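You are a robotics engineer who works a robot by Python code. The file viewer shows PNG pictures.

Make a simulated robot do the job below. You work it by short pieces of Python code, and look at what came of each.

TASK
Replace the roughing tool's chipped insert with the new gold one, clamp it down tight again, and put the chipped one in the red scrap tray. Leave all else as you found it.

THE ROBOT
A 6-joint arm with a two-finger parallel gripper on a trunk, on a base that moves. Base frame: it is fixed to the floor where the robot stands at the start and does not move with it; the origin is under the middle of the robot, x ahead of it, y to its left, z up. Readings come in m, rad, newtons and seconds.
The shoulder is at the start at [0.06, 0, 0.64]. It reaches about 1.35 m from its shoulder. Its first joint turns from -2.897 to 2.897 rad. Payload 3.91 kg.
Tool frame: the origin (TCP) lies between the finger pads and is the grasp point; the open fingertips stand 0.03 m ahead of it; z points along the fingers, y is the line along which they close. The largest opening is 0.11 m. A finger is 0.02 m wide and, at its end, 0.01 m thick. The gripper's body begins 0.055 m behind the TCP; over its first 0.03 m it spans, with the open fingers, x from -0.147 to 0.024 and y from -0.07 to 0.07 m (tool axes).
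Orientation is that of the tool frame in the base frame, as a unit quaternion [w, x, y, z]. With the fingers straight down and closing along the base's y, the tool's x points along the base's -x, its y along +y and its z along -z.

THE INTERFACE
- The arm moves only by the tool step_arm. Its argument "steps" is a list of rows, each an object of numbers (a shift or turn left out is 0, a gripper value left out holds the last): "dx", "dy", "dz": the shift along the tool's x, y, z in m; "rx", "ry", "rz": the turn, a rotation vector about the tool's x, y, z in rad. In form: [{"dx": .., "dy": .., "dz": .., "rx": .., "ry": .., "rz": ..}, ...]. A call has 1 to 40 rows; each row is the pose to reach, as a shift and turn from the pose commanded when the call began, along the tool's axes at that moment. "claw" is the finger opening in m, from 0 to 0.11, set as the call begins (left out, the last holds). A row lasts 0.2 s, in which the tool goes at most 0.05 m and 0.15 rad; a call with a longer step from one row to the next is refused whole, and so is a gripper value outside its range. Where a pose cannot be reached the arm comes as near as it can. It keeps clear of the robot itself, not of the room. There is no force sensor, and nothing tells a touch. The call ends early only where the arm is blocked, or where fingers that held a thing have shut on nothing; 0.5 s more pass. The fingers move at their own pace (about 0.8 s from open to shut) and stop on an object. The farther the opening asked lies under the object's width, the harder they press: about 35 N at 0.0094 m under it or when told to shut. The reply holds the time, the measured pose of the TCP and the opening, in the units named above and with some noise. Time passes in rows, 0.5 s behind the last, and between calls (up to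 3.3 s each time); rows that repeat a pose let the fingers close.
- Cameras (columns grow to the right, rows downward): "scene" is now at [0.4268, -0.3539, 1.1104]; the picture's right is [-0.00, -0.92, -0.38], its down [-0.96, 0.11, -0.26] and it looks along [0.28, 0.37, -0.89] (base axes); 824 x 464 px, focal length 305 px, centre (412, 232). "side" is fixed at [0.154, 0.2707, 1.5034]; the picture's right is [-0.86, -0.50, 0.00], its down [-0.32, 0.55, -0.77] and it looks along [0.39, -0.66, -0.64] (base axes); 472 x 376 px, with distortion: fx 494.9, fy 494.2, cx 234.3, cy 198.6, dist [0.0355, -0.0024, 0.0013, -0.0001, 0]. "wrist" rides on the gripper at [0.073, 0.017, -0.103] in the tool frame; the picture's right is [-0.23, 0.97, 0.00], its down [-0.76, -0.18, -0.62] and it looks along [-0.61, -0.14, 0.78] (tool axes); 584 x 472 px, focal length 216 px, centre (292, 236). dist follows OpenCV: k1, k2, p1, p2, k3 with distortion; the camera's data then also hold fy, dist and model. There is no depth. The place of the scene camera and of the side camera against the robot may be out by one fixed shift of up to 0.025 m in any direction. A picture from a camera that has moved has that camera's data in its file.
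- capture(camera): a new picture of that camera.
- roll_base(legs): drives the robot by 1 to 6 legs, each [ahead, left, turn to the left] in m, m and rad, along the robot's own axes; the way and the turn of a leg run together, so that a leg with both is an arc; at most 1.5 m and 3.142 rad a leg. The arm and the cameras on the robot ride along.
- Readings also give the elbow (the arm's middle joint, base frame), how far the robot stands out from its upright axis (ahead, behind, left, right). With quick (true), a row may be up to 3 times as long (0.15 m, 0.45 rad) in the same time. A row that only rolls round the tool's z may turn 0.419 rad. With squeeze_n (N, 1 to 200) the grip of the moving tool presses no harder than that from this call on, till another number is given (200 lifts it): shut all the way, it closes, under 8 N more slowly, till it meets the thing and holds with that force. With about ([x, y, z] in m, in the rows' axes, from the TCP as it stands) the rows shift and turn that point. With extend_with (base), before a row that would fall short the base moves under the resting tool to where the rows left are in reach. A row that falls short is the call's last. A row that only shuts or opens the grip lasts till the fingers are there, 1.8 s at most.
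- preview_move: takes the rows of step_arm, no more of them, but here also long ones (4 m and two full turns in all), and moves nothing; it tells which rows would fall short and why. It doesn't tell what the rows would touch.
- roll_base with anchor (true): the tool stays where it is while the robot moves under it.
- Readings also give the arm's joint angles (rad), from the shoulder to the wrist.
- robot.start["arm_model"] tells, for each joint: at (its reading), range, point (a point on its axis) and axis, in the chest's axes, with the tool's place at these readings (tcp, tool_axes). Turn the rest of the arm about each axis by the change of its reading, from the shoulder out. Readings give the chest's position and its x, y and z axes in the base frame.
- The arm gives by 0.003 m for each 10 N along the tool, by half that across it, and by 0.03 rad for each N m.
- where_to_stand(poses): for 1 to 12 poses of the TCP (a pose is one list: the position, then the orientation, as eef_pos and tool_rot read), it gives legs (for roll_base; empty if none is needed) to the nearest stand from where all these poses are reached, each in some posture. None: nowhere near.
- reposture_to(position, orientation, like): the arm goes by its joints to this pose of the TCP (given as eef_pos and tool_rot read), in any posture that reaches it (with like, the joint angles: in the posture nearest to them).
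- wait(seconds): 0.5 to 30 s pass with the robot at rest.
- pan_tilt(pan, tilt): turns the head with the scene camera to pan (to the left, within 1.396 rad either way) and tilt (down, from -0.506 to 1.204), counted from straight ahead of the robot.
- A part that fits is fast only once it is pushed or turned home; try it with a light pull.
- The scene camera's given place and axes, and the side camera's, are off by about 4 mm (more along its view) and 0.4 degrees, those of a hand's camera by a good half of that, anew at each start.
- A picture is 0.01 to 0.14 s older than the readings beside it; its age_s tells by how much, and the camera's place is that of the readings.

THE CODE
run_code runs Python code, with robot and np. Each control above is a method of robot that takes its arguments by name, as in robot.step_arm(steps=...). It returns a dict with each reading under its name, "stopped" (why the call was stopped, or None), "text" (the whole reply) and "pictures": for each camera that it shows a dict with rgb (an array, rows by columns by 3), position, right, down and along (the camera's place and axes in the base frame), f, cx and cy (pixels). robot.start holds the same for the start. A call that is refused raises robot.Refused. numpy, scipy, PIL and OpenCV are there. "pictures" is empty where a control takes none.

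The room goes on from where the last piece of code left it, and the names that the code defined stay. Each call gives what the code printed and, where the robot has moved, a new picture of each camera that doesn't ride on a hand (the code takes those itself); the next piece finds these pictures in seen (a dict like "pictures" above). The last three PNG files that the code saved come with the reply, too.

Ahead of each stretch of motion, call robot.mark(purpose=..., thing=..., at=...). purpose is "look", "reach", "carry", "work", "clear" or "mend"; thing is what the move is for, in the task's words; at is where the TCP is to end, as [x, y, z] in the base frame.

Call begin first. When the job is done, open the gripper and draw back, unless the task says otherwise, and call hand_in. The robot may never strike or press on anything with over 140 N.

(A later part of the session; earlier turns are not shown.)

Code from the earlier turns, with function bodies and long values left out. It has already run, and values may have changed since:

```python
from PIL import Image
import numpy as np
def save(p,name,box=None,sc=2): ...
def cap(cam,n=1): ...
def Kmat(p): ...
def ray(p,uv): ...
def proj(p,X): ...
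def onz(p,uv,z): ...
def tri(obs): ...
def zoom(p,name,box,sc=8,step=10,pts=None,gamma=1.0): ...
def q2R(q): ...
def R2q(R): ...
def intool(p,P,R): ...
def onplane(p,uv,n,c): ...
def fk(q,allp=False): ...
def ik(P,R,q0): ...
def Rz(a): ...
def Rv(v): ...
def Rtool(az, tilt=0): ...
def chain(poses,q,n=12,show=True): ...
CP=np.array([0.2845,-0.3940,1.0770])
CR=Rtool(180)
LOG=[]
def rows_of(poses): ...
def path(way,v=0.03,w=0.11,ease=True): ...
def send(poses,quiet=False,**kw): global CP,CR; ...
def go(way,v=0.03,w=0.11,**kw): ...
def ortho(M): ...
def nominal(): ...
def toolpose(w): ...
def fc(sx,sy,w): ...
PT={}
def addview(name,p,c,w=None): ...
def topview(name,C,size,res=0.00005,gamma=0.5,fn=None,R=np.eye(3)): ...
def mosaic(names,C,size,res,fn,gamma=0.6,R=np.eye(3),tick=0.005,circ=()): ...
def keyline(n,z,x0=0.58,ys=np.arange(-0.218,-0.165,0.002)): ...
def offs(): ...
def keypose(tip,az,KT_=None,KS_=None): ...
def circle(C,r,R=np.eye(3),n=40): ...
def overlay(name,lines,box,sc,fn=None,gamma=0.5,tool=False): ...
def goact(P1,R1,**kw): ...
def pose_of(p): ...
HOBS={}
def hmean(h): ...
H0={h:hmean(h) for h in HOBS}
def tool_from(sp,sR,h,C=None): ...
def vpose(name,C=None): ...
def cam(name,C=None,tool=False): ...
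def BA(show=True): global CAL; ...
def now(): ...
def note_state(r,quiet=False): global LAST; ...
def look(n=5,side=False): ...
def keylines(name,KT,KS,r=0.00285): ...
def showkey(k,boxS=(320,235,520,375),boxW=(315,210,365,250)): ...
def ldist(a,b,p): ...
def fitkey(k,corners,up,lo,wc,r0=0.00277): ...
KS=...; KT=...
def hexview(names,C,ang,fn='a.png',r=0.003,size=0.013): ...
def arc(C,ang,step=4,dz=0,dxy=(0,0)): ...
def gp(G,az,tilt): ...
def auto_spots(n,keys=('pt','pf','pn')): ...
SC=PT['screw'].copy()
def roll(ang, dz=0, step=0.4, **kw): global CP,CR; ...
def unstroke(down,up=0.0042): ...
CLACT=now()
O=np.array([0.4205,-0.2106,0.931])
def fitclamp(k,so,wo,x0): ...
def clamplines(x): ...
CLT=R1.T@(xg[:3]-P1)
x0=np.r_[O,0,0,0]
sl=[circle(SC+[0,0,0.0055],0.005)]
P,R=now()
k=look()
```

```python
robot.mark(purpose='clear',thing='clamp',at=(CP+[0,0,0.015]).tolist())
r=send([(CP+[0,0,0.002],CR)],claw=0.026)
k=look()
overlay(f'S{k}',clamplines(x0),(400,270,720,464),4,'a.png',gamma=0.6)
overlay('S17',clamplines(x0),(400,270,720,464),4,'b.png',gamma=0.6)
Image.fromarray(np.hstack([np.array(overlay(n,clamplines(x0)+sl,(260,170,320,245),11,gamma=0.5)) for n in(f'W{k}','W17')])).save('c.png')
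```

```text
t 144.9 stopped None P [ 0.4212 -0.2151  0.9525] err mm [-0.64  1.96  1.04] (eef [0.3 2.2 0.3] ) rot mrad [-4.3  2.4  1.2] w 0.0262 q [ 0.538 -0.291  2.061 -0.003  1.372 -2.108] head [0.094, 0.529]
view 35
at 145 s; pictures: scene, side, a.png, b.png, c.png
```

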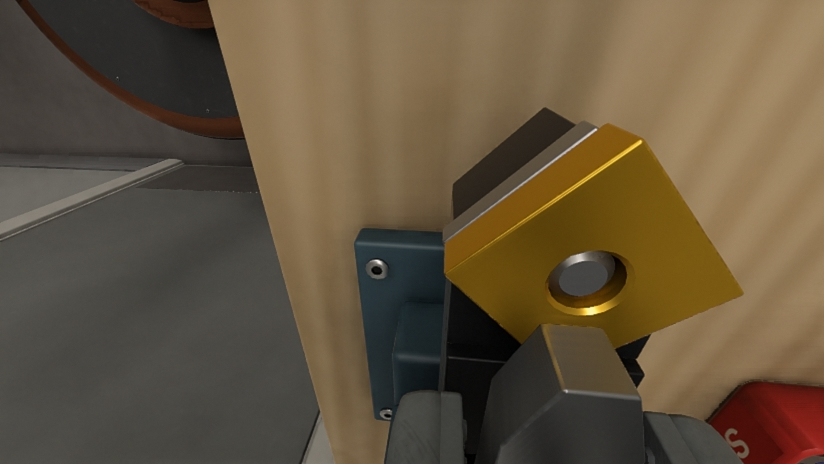

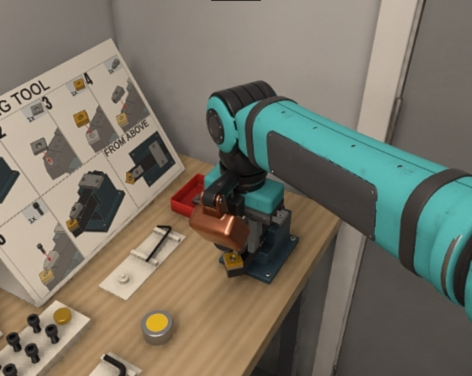

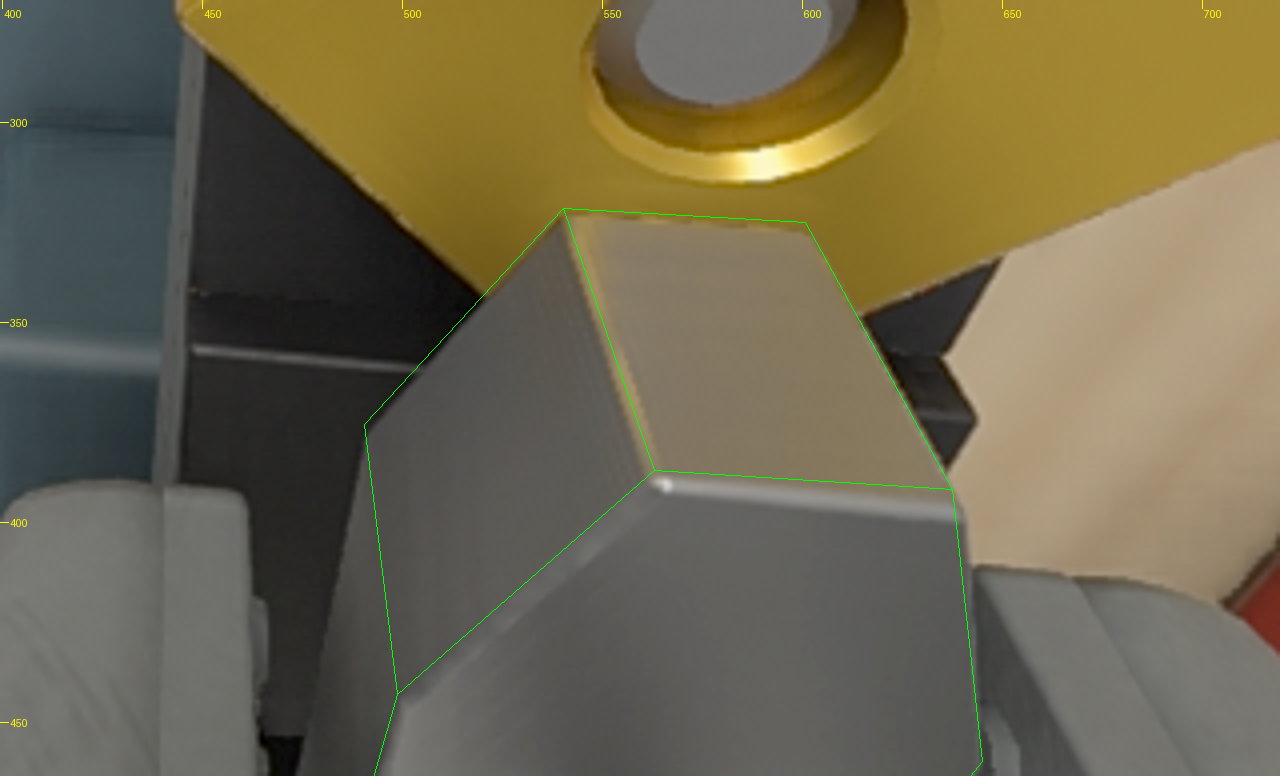

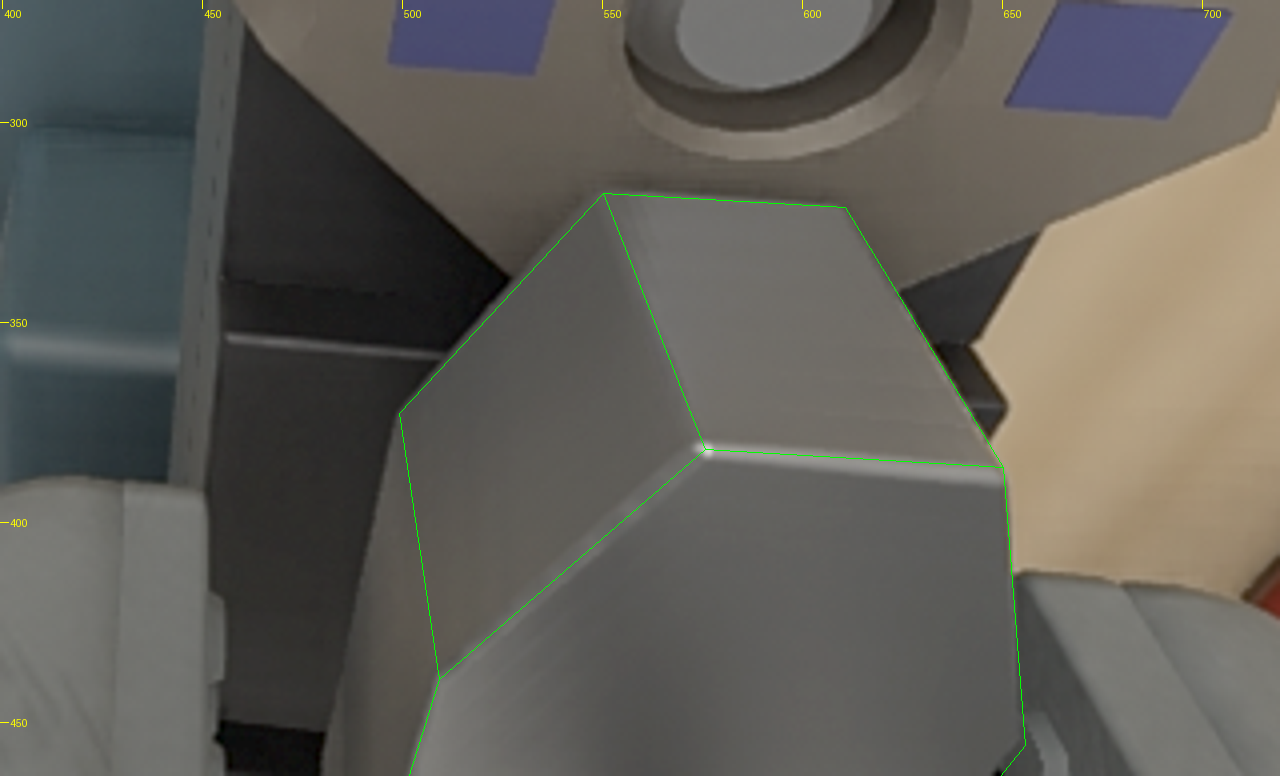

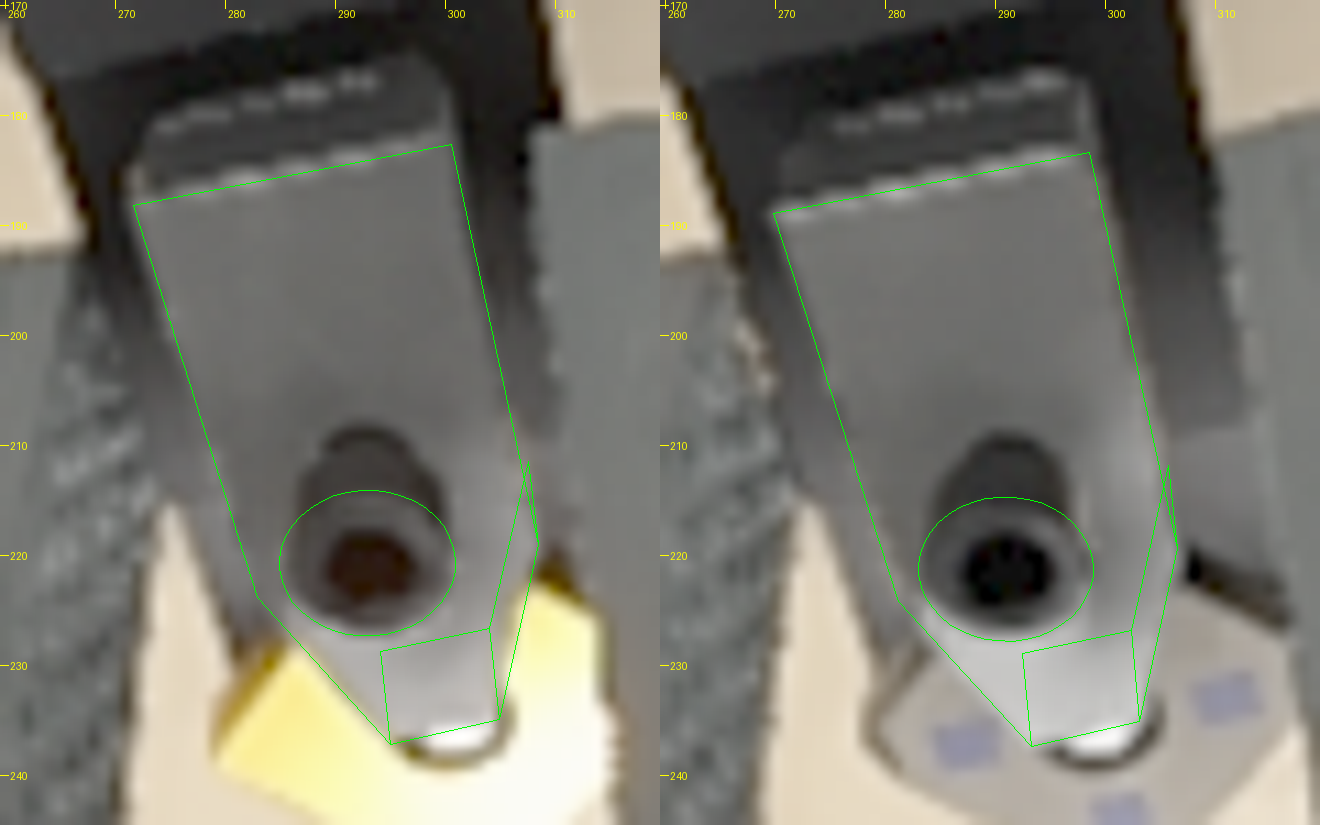

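```python
SX=np.array([0.4208,-0.2110,0])
robot.mark(purpose='reach',thing='clamp screw',at=[0.4203,-0.2104,0.9672])
r=go([(CP+[0,0.002,0.0115],Rtool(272)),(SX+[0,0,0.9662],Rtool(315))],v=0.006)
r=send([(CP,CR)],claw=0.0);z0=now()[0][2]
k0=look()
robot.mark(purpose='work',thing='clamp screw',at=[0.4203,-0.2104,0.962])
r=roll(-330,dz=-0.0025);print('fall',(z0-now()[0][2])*1e3)
k=look()
def scr(h): return [circle(SC+[0,0,h],0.005),circle(SC+[0,0,h-0.0058],0.005)]
overlay(f'S{k0}',scr(0.0055),(300,300,600,464),4,'a.png',gamma=0.6)
overlay(f'S{k}',scr(0.0046),(300,300,600,464),4,'b.png',gamma=0.6)
```

```text
t 147.9 stopped None P [ 0.4206 -0.2095  0.9673] err mm [-0.15  1.52  1.12] (eef [1.  2.4 1.8] ) rot mrad [-4.1  3.4  2.5] w 0.0262 q [ 0.525 -0.3    2.04  -0.003  1.401 -2.883] head [0.094, 0.529]
t 148.5 stopped None P [ 0.4199 -0.21    0.9673] err mm [-0.91  0.97  1.15] (eef [-0.9  1.3  0.2] ) rot mrad [-0.   0.2  2.1] w 0.0088 q [ 0.529 -0.3    2.04   0.002  1.401 -2.889] head [0.094, 0.529]
view 36
t 152.4 stopped None P [ 0.42   -0.2105  0.9664] err mm [-0.81  0.46  2.68] (eef [-0.3 -0.4  2.8] ) rot mrad [-1.8  3.8  3.7] w 0.0087 q [ 0.527 -0.298  2.04  -0.003  1.401  2.873] head [0.094, 0.529]
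fall 0.9731368857618383
view 37
at 152 s; pictures: scene, side, a.png, b.png
```

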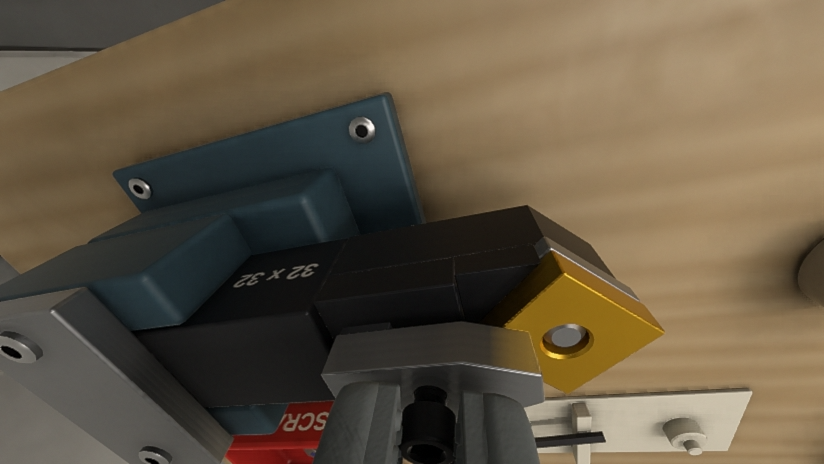

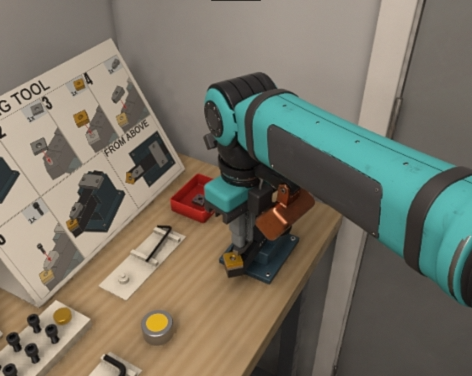

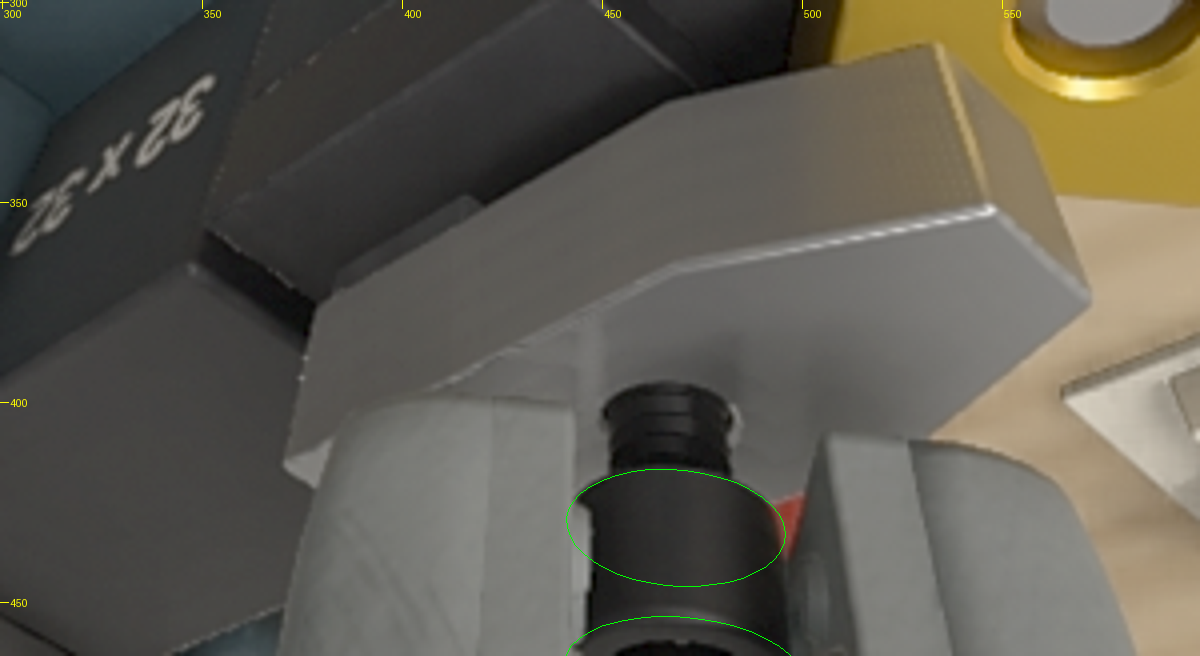

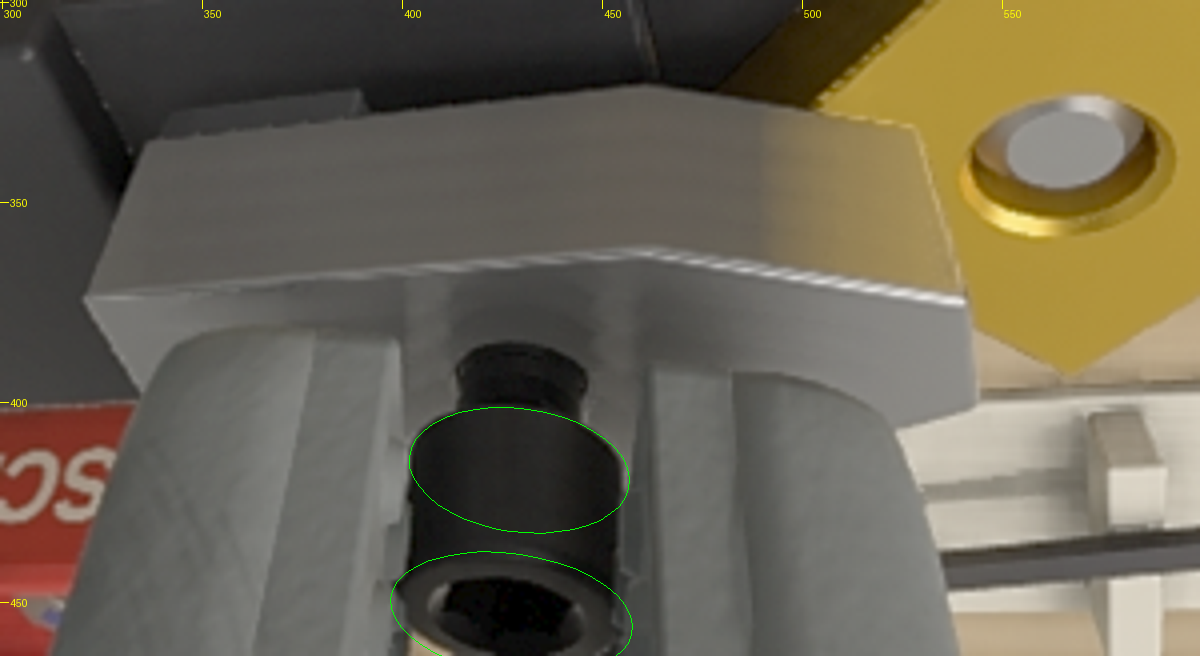

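```python
def instroke(up,down=-0.00092):
    r=send([(CP,CR)],claw=0.014,quiet=True)
    r=roll(330,dz=up)
    r=send([(CP,CR)],claw=0.0,quiet=True);z0=now()[0][2]
    r=roll(-330,dz=down);d=z0-now()[0][2];print('  fall',round(d*1e3,2));return d
n=1;d=instroke(0.0015)
while n<4 and 0.0006<d<0.0013:
    d=instroke(0);n+=1
k=look();h=0.00435-n*0.000917;print(n,h)
overlay(f'S{k}',scr(h)+clamplines(x0),(300,300,600,464),4,'b.png',gamma=0.6)
```

```text
t 157.0 stopped None P [ 0.4197 -0.2096  0.9667] err mm [-1.14  1.41  1.55] (eef [-1.3  1.6  1.4] ) rot mrad [ 1.4 -3.   2.6] w 0.0138 q [ 0.531 -0.302  2.042  0.003  1.398 -2.89 ] head [0.094, 0.529]
t 161.4 stopped None P [ 0.4195 -0.2103  0.9659] err mm [-1.31  0.7   1.65] (eef [-0.1  1.1  1.6] ) rot mrad [-5.8  2.9 -2.3] w 0.0087 q [ 0.525 -0.3    2.044 -0.005  1.398  2.88 ] head [0.094, 0.529]
  fall 0.89
t 165.8 stopped None P [ 0.4203 -0.2099  0.9654] err mm [-0.48  1.13  1.12] (eef [0.4 0.4 1.6] ) rot mrad [-3.  1. -0.] w 0.0139 q [ 0.527 -0.3    2.044 -0.002  1.396 -2.883] head [0.094, 0.529]
t 170.4 stopped None P [ 0.4195 -0.2104  0.9646] err mm [-1.33  0.63  1.28] (eef [-0.9  0.7  1.3] ) rot mrad [-2.8 -1.6 -2.9] w 0.0087 q [ 0.529 -0.302  2.046  0.     1.395  2.876] head [0.094, 0.529]
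  fall 0.98
t 174.8 stopped None P [ 0.4198 -0.2095  0.9651] err mm [-0.99  1.48  1.7 ] (eef [0.4 2.2 2.3] ) rot mrad [ 1.6 -3.6  4.2] w 0.0136 q [ 0.531 -0.302  2.046  0.005  1.395 -2.892] head [0.094, 0.529]
t 179.3 stopped None P [ 0.4196 -0.2103  0.9641] err mm [-1.16  0.69  1.61] (eef [-1.6  1.   2. ] ) rot mrad [-3.4  6.4  0.6] w 0.0086 q [ 0.525 -0.298  2.046 -0.005  1.398  2.876] head [0.094, 0.529]
  fall 0.96
t 184.0 stopped None P [ 0.4201 -0.2093  0.9639] err mm [-0.71  1.65  1.51] (eef [0.  1.1 2.5] ) rot mrad [-1.3 -1.4  4.7] w 0.0135 q [ 0.527 -0.302  2.047  0.     1.393 -2.889] head [0.094, 0.529]
t 188.4 stopped None P [ 0.4197 -0.2104  0.9631] err mm [-1.1   0.64  1.55] (eef [-0.2  0.9  2.1] ) rot mrad [-4.   2.  -6.3] w 0.0087 q [ 0.527 -0.3    2.047 -0.003  1.393  2.883] head [0.094, 0.529]
  fall 0.85
view 38
4 0.0006819999999999999
at 188 s; pictures: scene, side, b.png
```

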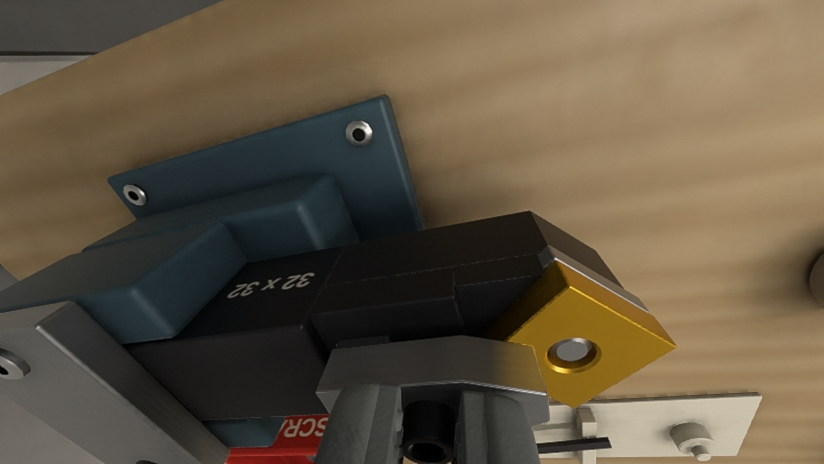

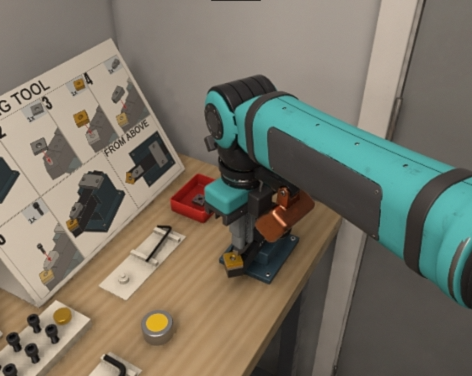

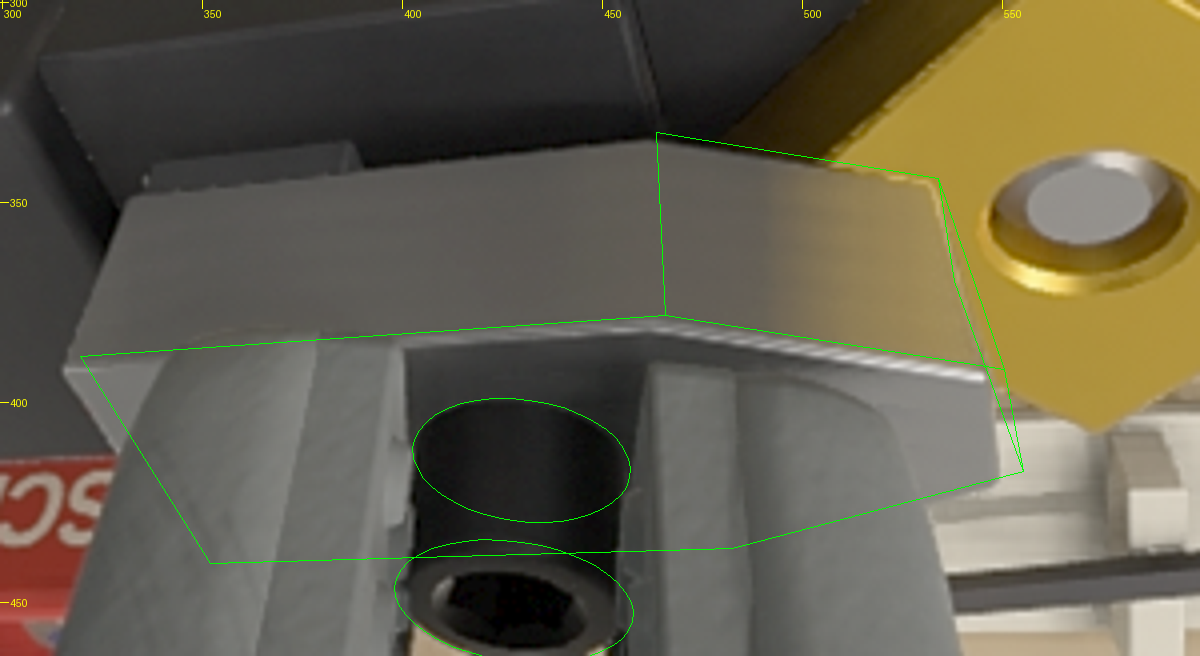

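```python
r=send([(CP,CR)],claw=0.014,quiet=True)
ka=look()
r=roll(240)
r=send([(CP,CR)],claw=0.0,quiet=True);z0=now()[0][2]
r=roll(-240);print('fall',(z0-now()[0][2])*1e3)
robot.mark(purpose='clear',thing='clamp screw',at=(CP+[0,0,0.014]).tolist())
r=send([(CP,CR)],claw=0.015,quiet=True)
r=go([(CP+[0,0,0.014],CR)],v=0.008)
k=look()
hexview([f'S{ka}',f'S{k}'],SC,0,'a.png');hexview(['S12',f'S{k}'],SC,0,'b.png')
```

```text
view 39
t 192.0 stopped None P [ 0.42   -0.2087  0.9635] err mm [-0.82  2.28  1.94] (eef [-0.3  1.6  2.7] ) rot mrad [-3.7 -1.9 -3.3] w 0.0135 q [ 0.527 -0.304  2.049 -0.002  1.389 -1.309] head [0.094, 0.529]
t 195.6 stopped None P [ 0.4205 -0.2107  0.9629] err mm [-0.29  0.31  1.42] (eef [-0.5  1.1  1.6] ) rot mrad [-4.6 -3.5 -0.6] w 0.0086 q [ 0.527 -0.302  2.049 -0.002  1.388  2.876] head [0.094, 0.529]
fall 0.4699841900673851
t 197.2 stopped None P [ 0.4207 -0.2097  0.9769] err mm [-0.1   1.28  1.39] (eef [0.7 1.4 1.6] ) rot mrad [-3.8 -3.1 -1.4] w 0.0151 q [ 0.527 -0.304  2.025  0.     1.414  2.878] head [0.094, 0.529]
view 40
at 197 s; pictures: scene, side, a.png, b.png
```

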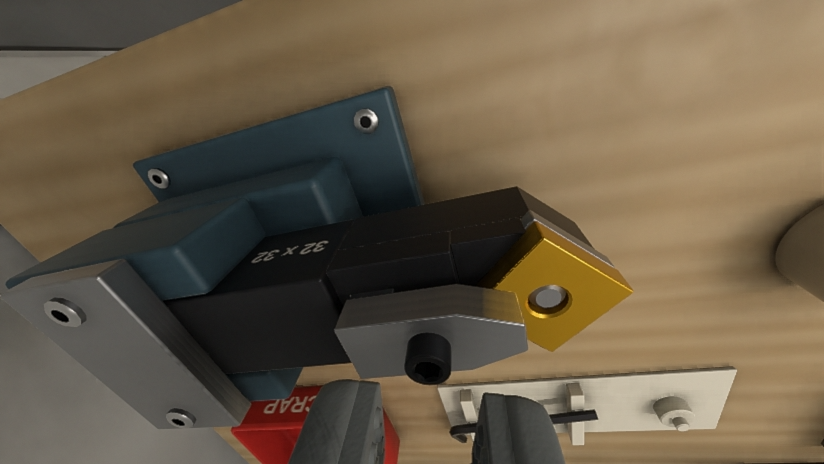

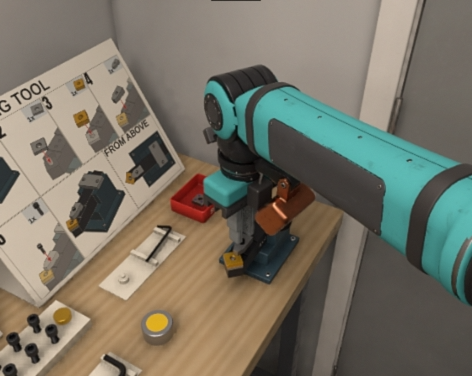

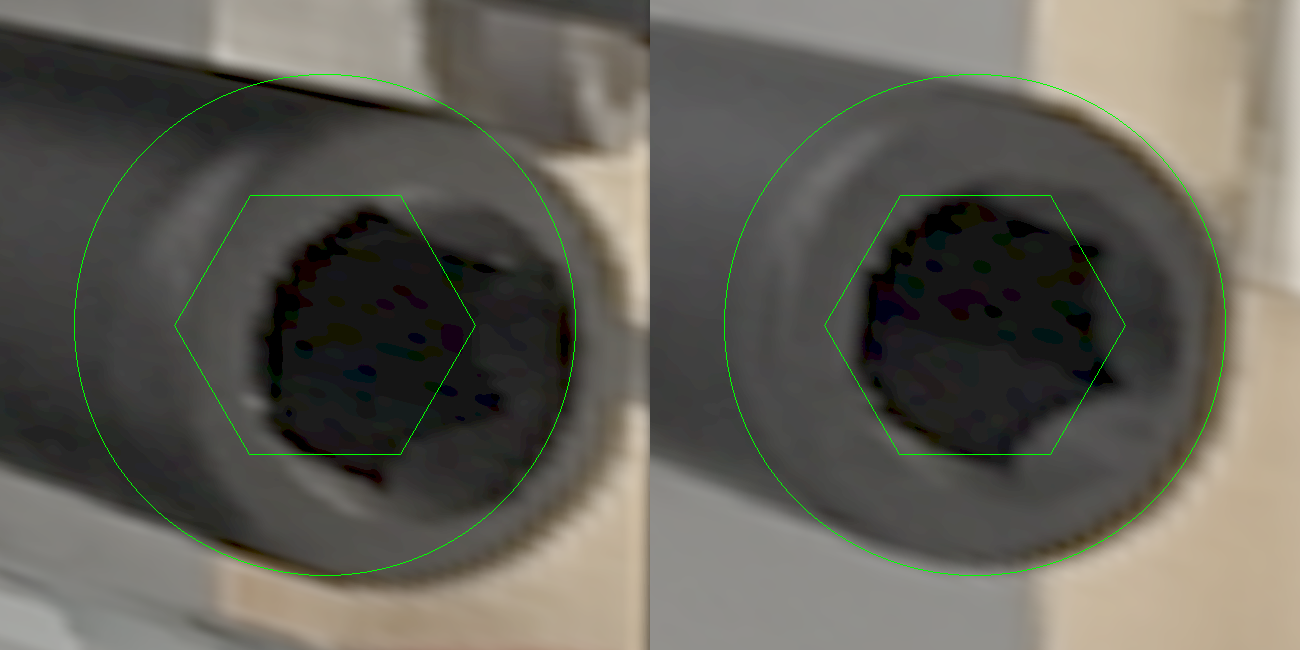

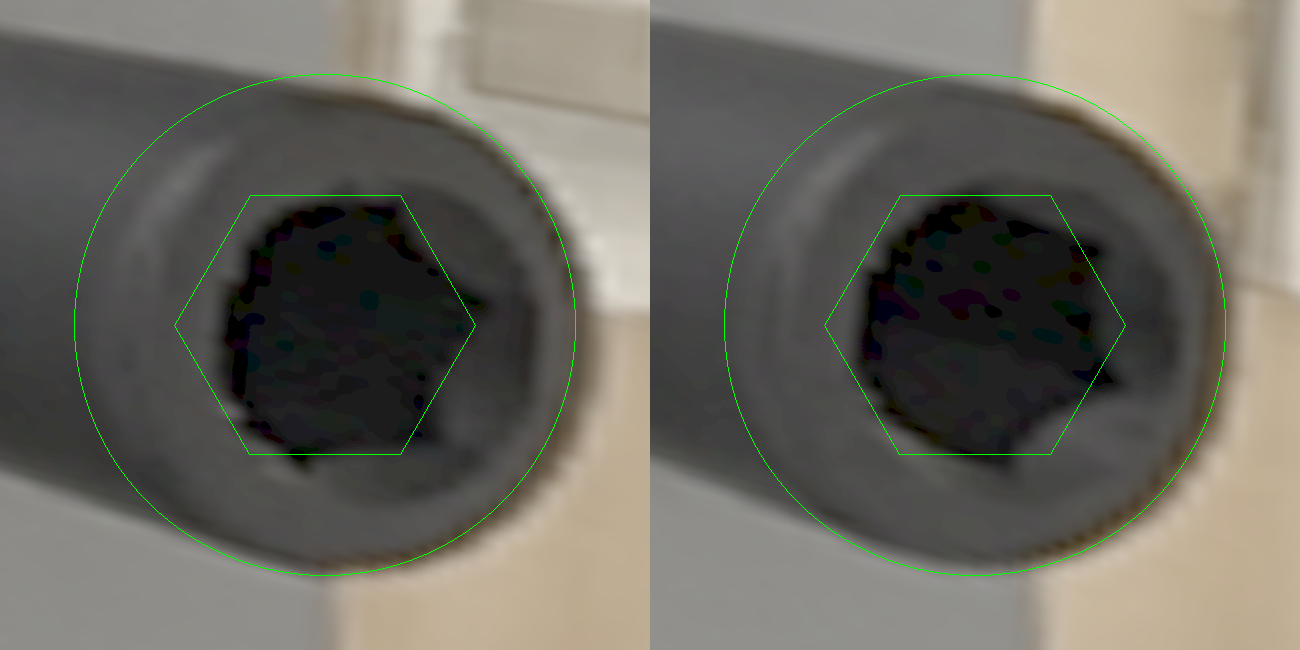

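```python
KP2,KR2=vpose('S11')[0],Rtool(98.3,-13.5)
OFF=np.array([-0.0005,0.0012,0.0014])
robot.mark(purpose='reach',thing='hex key',at=KP2.tolist())
way=[((0.44,-0.21,0.99),Rtool(0)),((0.53,-0.203,0.975),Rtool(60,-5)),(KP2-OFF-0.045*KR2[:,2],KR2),(KP2-OFF-0.018*KR2[:,2],KR2)]
r=go(way)
k=look()
mosaic([f'S{k}','S3',f'W{k}'],(0.58,-0.19,0.8637),0.1,0.00018,'a.png',tick=0.005)
print((now()[0]-KP2+0.018*KR2[:,2])*1e3)
```

```text
t 202.7 stopped None P [ 0.5714 -0.198   0.9039] err mm [0.63 0.88 1.13] (eef [0.4 0.7 1.9] ) rot mrad [ 2.1 -3.1 -4.2] w 0.0151 q [ 0.417 -0.129  2.021  0.147  1.049  0.951] head [0.094, 0.529]
view 41
[ 1.1283 -0.3223 -0.2727]
at 203 s; pictures: scene, side, a.png
```

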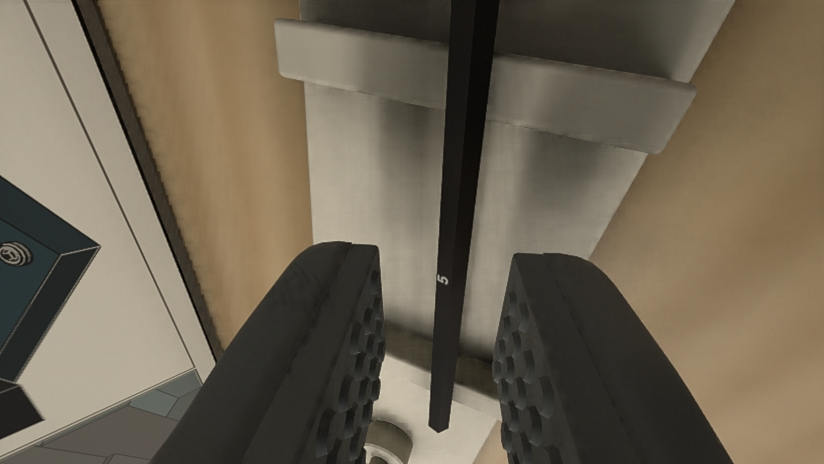

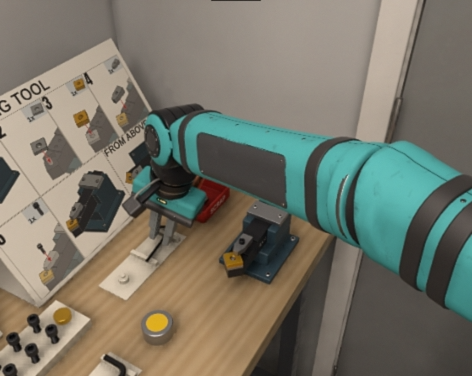

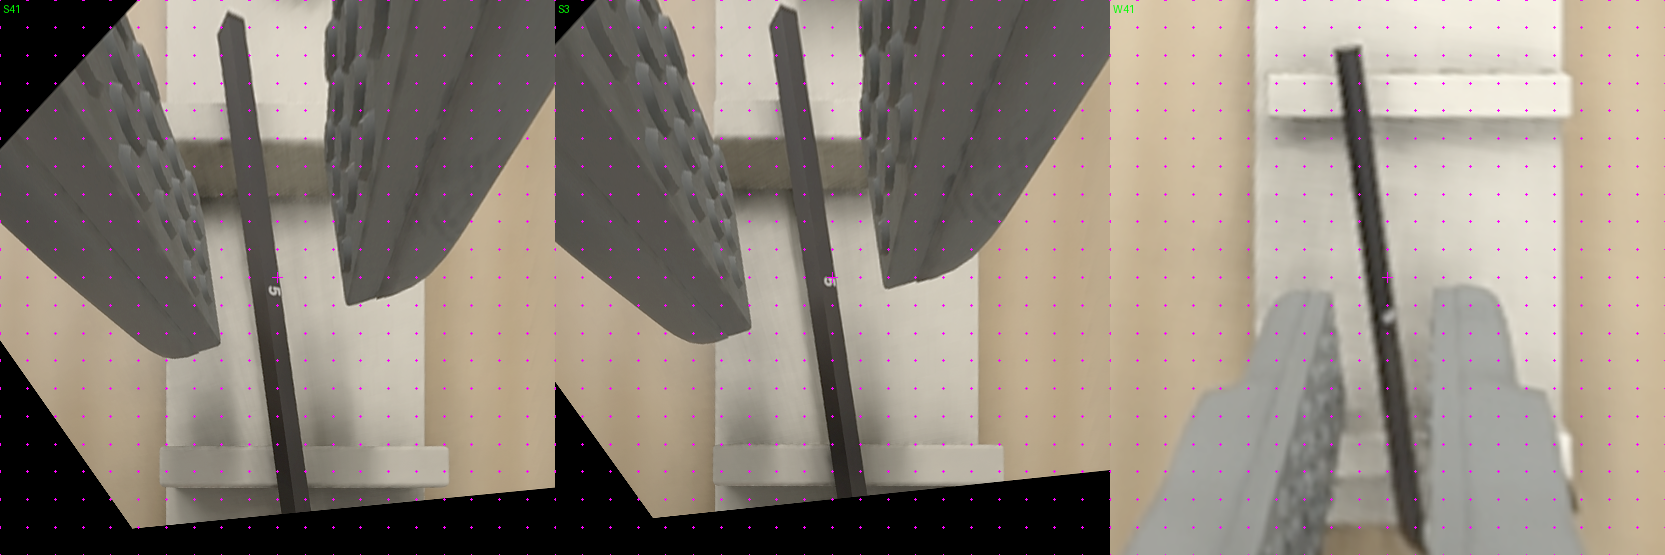

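```python
r=goact(np.array([0.5739,-0.1972,0.8863]),KR2,v=0.01)
r=send([(CP,CR)],claw=0.0)
KEYCMD2=(CP.copy(),CR.copy());KEYACT2=now();kk=look()
assert 0.003<r['width']<0.0055
Ph,Rh=keypose(SC+[0,0,0.007],217.5);OFF=np.array([-0.0008,0.0016,0.002])
robot.mark(purpose='carry',thing='hex key',at=keypose(SC-[0,0,0.003],217.5)[0].tolist())
way=[(CP+[0,0,0.025],CR),gp((0.53,-0.2,0.965),135,3),gp((0.45,-0.21,0.995),180,33),gp((0.392,-0.233,0.99),212,57),(Ph-OFF,Rh)]
_=chain(way,LOG[-1]['q'])
r=go(way)
robot.mark(purpose='look',thing='clamp screw',at=CP.tolist())
r=robot.pan_tilt(pan=0.094,tilt=0.33);HEAD='h4';note_state(r)
k=look()
overlay(f'S{k}',scr(0)+keylines(f'S{k}',KT,KS),(300,200,700,464),4,'a.png');overlay(f'W{k}',scr(0)+keylines(f'W{k}',KT,KS)+clamplines(x0),(300,180,400,270),12,'b.png')
```

```text
t 203.7 stopped None P [ 0.5742 -0.1969  0.8865] err mm [0.92 1.22 1.35] (eef [1.4 0.9 0.8] ) rot mrad [3.2 2.7 0.2] w 0.0151 q [ 0.412 -0.113  2.039  0.145  1.025  0.946] head [0.094, 0.529]
t 204.3 stopped None P [ 0.574  -0.1965  0.8863] err mm [0.72 1.53 1.17] (eef [1.2 1.2 0.6] ) rot mrad [ 3.5  3.1 -0. ] w 0.004 q [ 0.412 -0.115  2.04   0.145  1.025  0.948] head [0.094, 0.529]
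view 42
[ 0.5733 -0.1981  0.9102] z [ 0.2279  0.0327 -0.9731] q [ 0.41 -0.12  2.01  0.14  1.06  0.95] True wrist [ 0.53 -0.2   1.11]
[ 0.5308 -0.1992  0.9878] z [-0.037  -0.037  -0.9986] q [ 0.38 -0.13  1.86 -0.05  1.43  0.41] True wrist [ 0.54 -0.19  1.19]
[ 0.45   -0.1976  1.0141] z [-0.     -0.5446 -0.8387] q [ 0.21 -0.33  2.04 -0.58  1.34 -0.11] True wrist [ 0.45 -0.09  1.19]
[ 0.3819 -0.2168  1.0024] z [ 0.4444 -0.7112 -0.5446] q [ 0.3  -0.62  2.34 -0.89  0.79 -0.41] True wrist [ 0.29 -0.07  1.11]
[ 0.375  -0.2235  0.9858] z [ 0.528  -0.6882 -0.4976] q [ 0.38 -0.66  2.4  -0.89  0.61 -0.49] True wrist [ 0.27 -0.08  1.09]
t 210.9 stopped None P [ 0.3743 -0.221   0.9884] err mm [-0.68  2.53  2.62] (eef [-0.2  1.6  2.8] ) rot mrad [ 1.1 -1.2 -1.9] w 0.004 q [ 0.372 -0.658  2.398 -0.887  0.618 -0.49 ] head [0.094, 0.529]
t 212.0 stopped None P [ 0.3729 -0.2218  0.9878] err mm [-2.06  1.73  2.07] (eef [-0.6  1.3  2.4] ) rot mrad [ 0.8  0.1 -2.7] w 0.004 q [ 0.374 -0.658  2.398 -0.885  0.618 -0.494] head [0.094, 0.332]
view 43
at 212 s; pictures: scene, side, a.png, b.png
```

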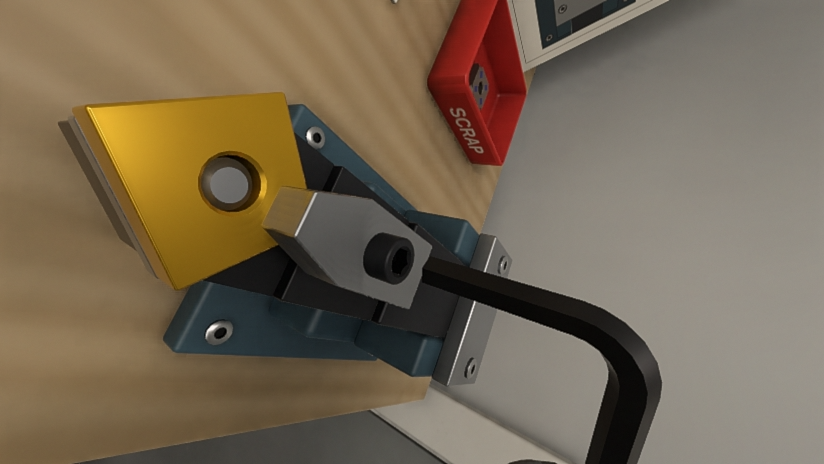

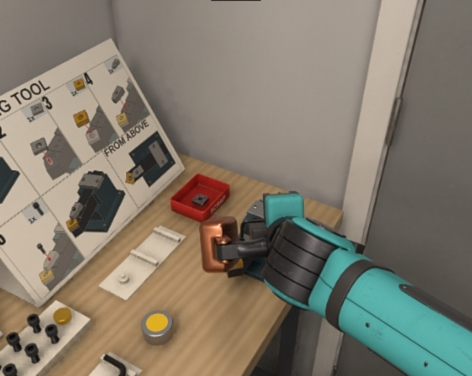

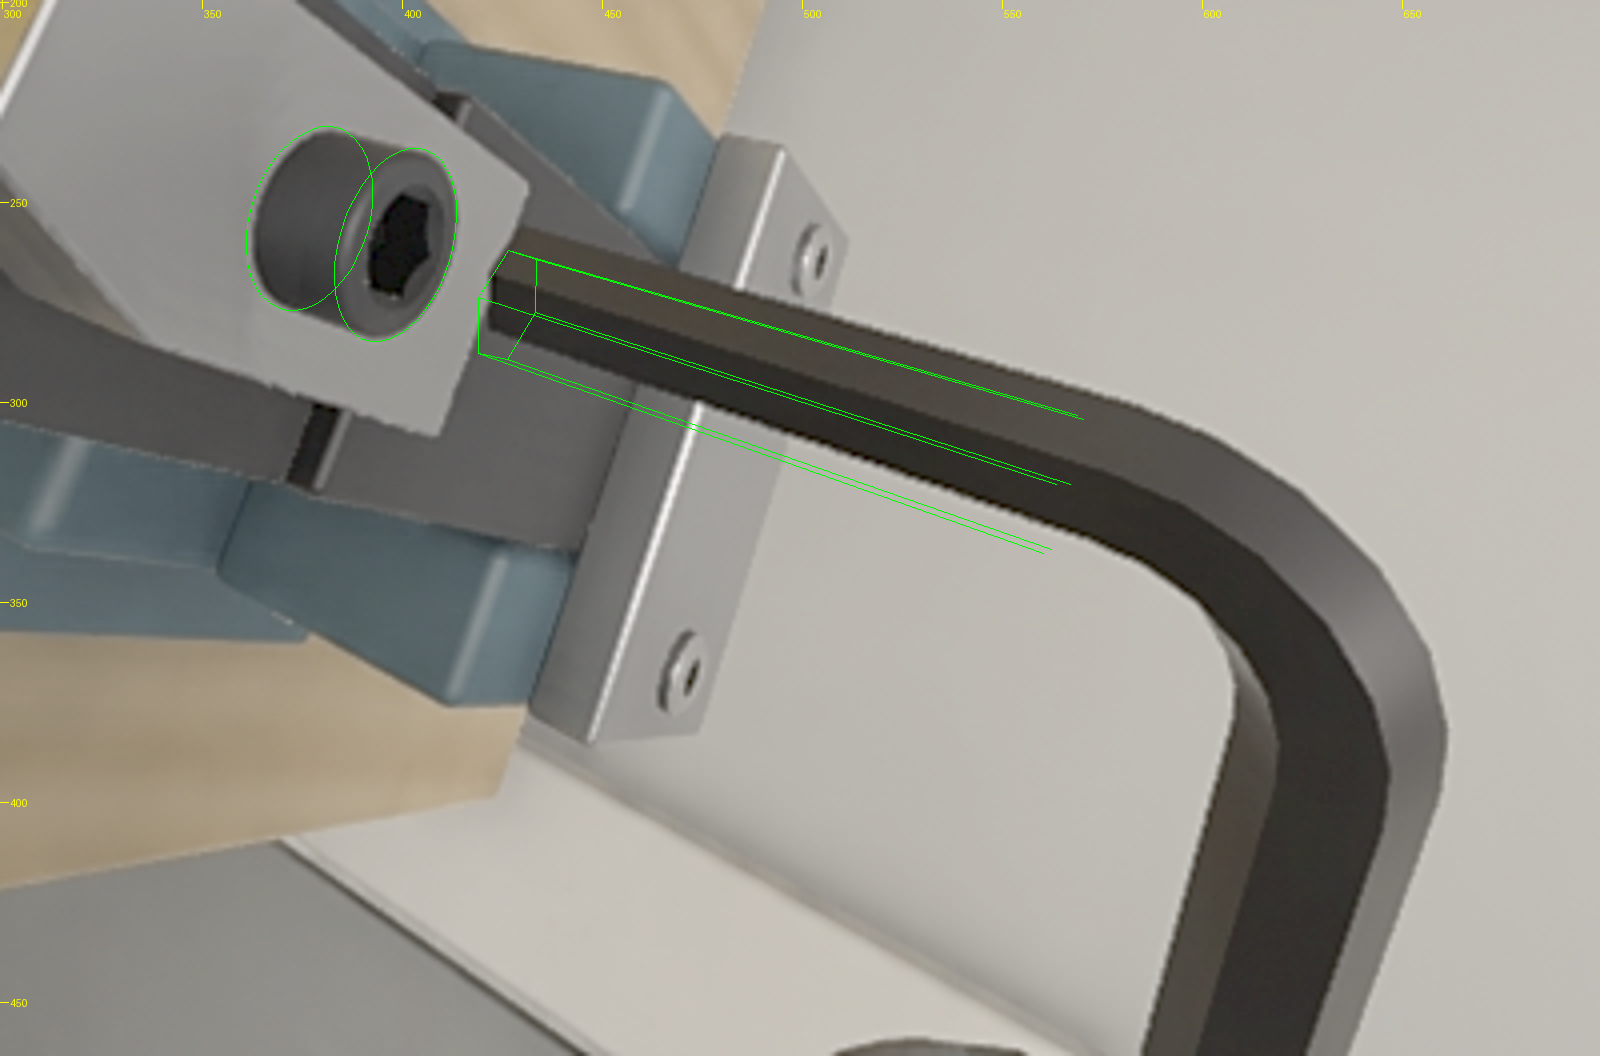

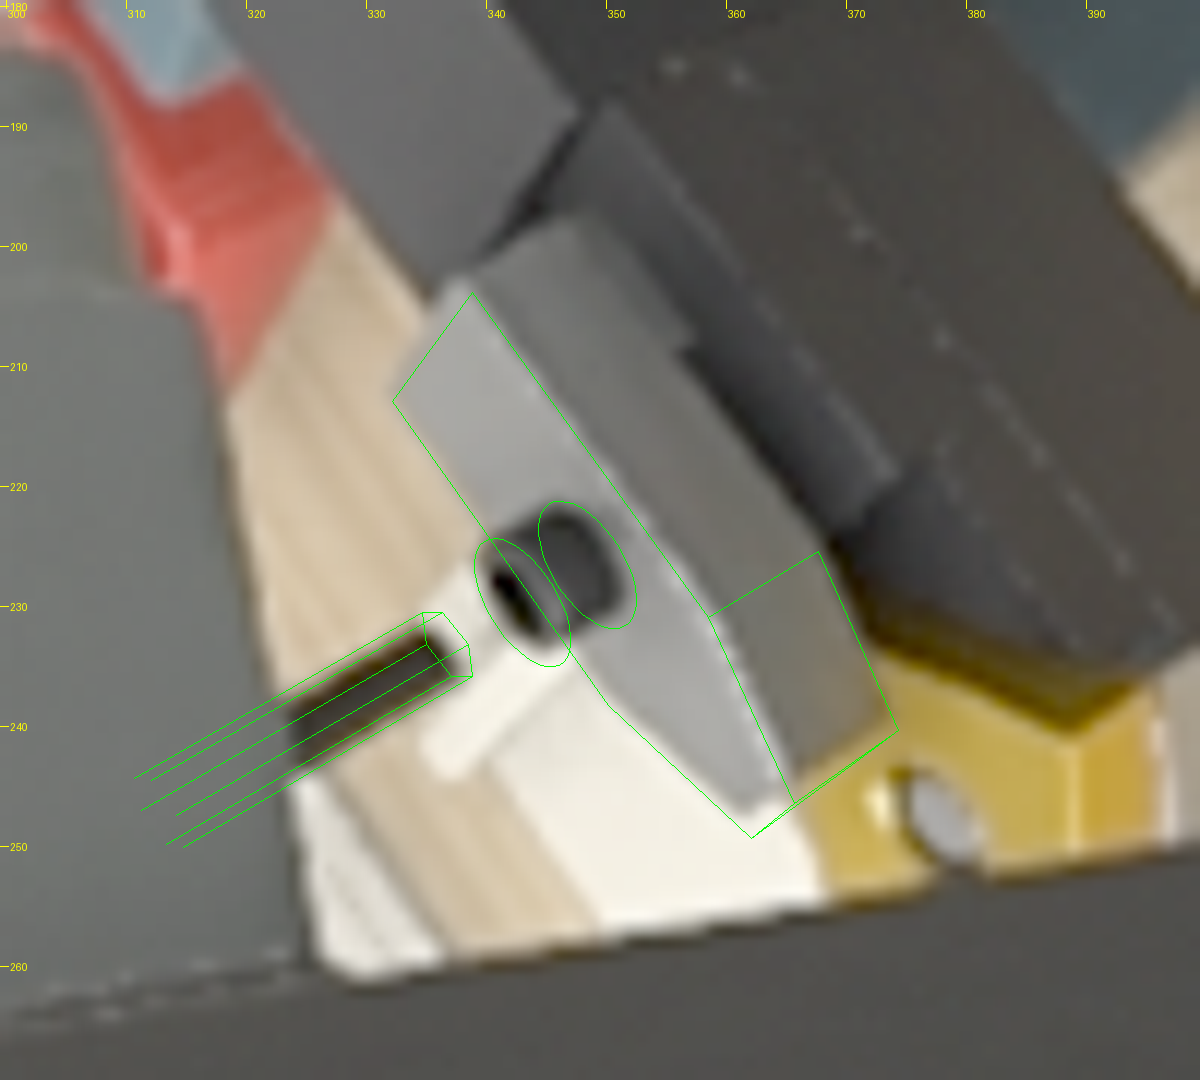

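```python
e=LOG[-2];Pp,Rp=tool_from(e['sp'],e['sR'],'h3');sp,sR=LOG[-1]['sp'],LOG[-1]['sR']
HOBS['h4']+=[(sR.T@(Pp-sp),sR.T@Rp)]*4;H0['h4']=hmean('h4')
overlay('S43',scr(0)+keylines('S43',KT,KS),(355,225,505,315),9,'a.png');overlay('W43',scr(0)+keylines('W43',KT,KS)+[circle(PT['pin'],0.003)],(318,215,388,255),20,'b.png',gamma=1.0)
hexview(['S43'],SC,37.5,'c.png')
```

```text
at 212 s; pictures: a.png, b.png, c.png
```

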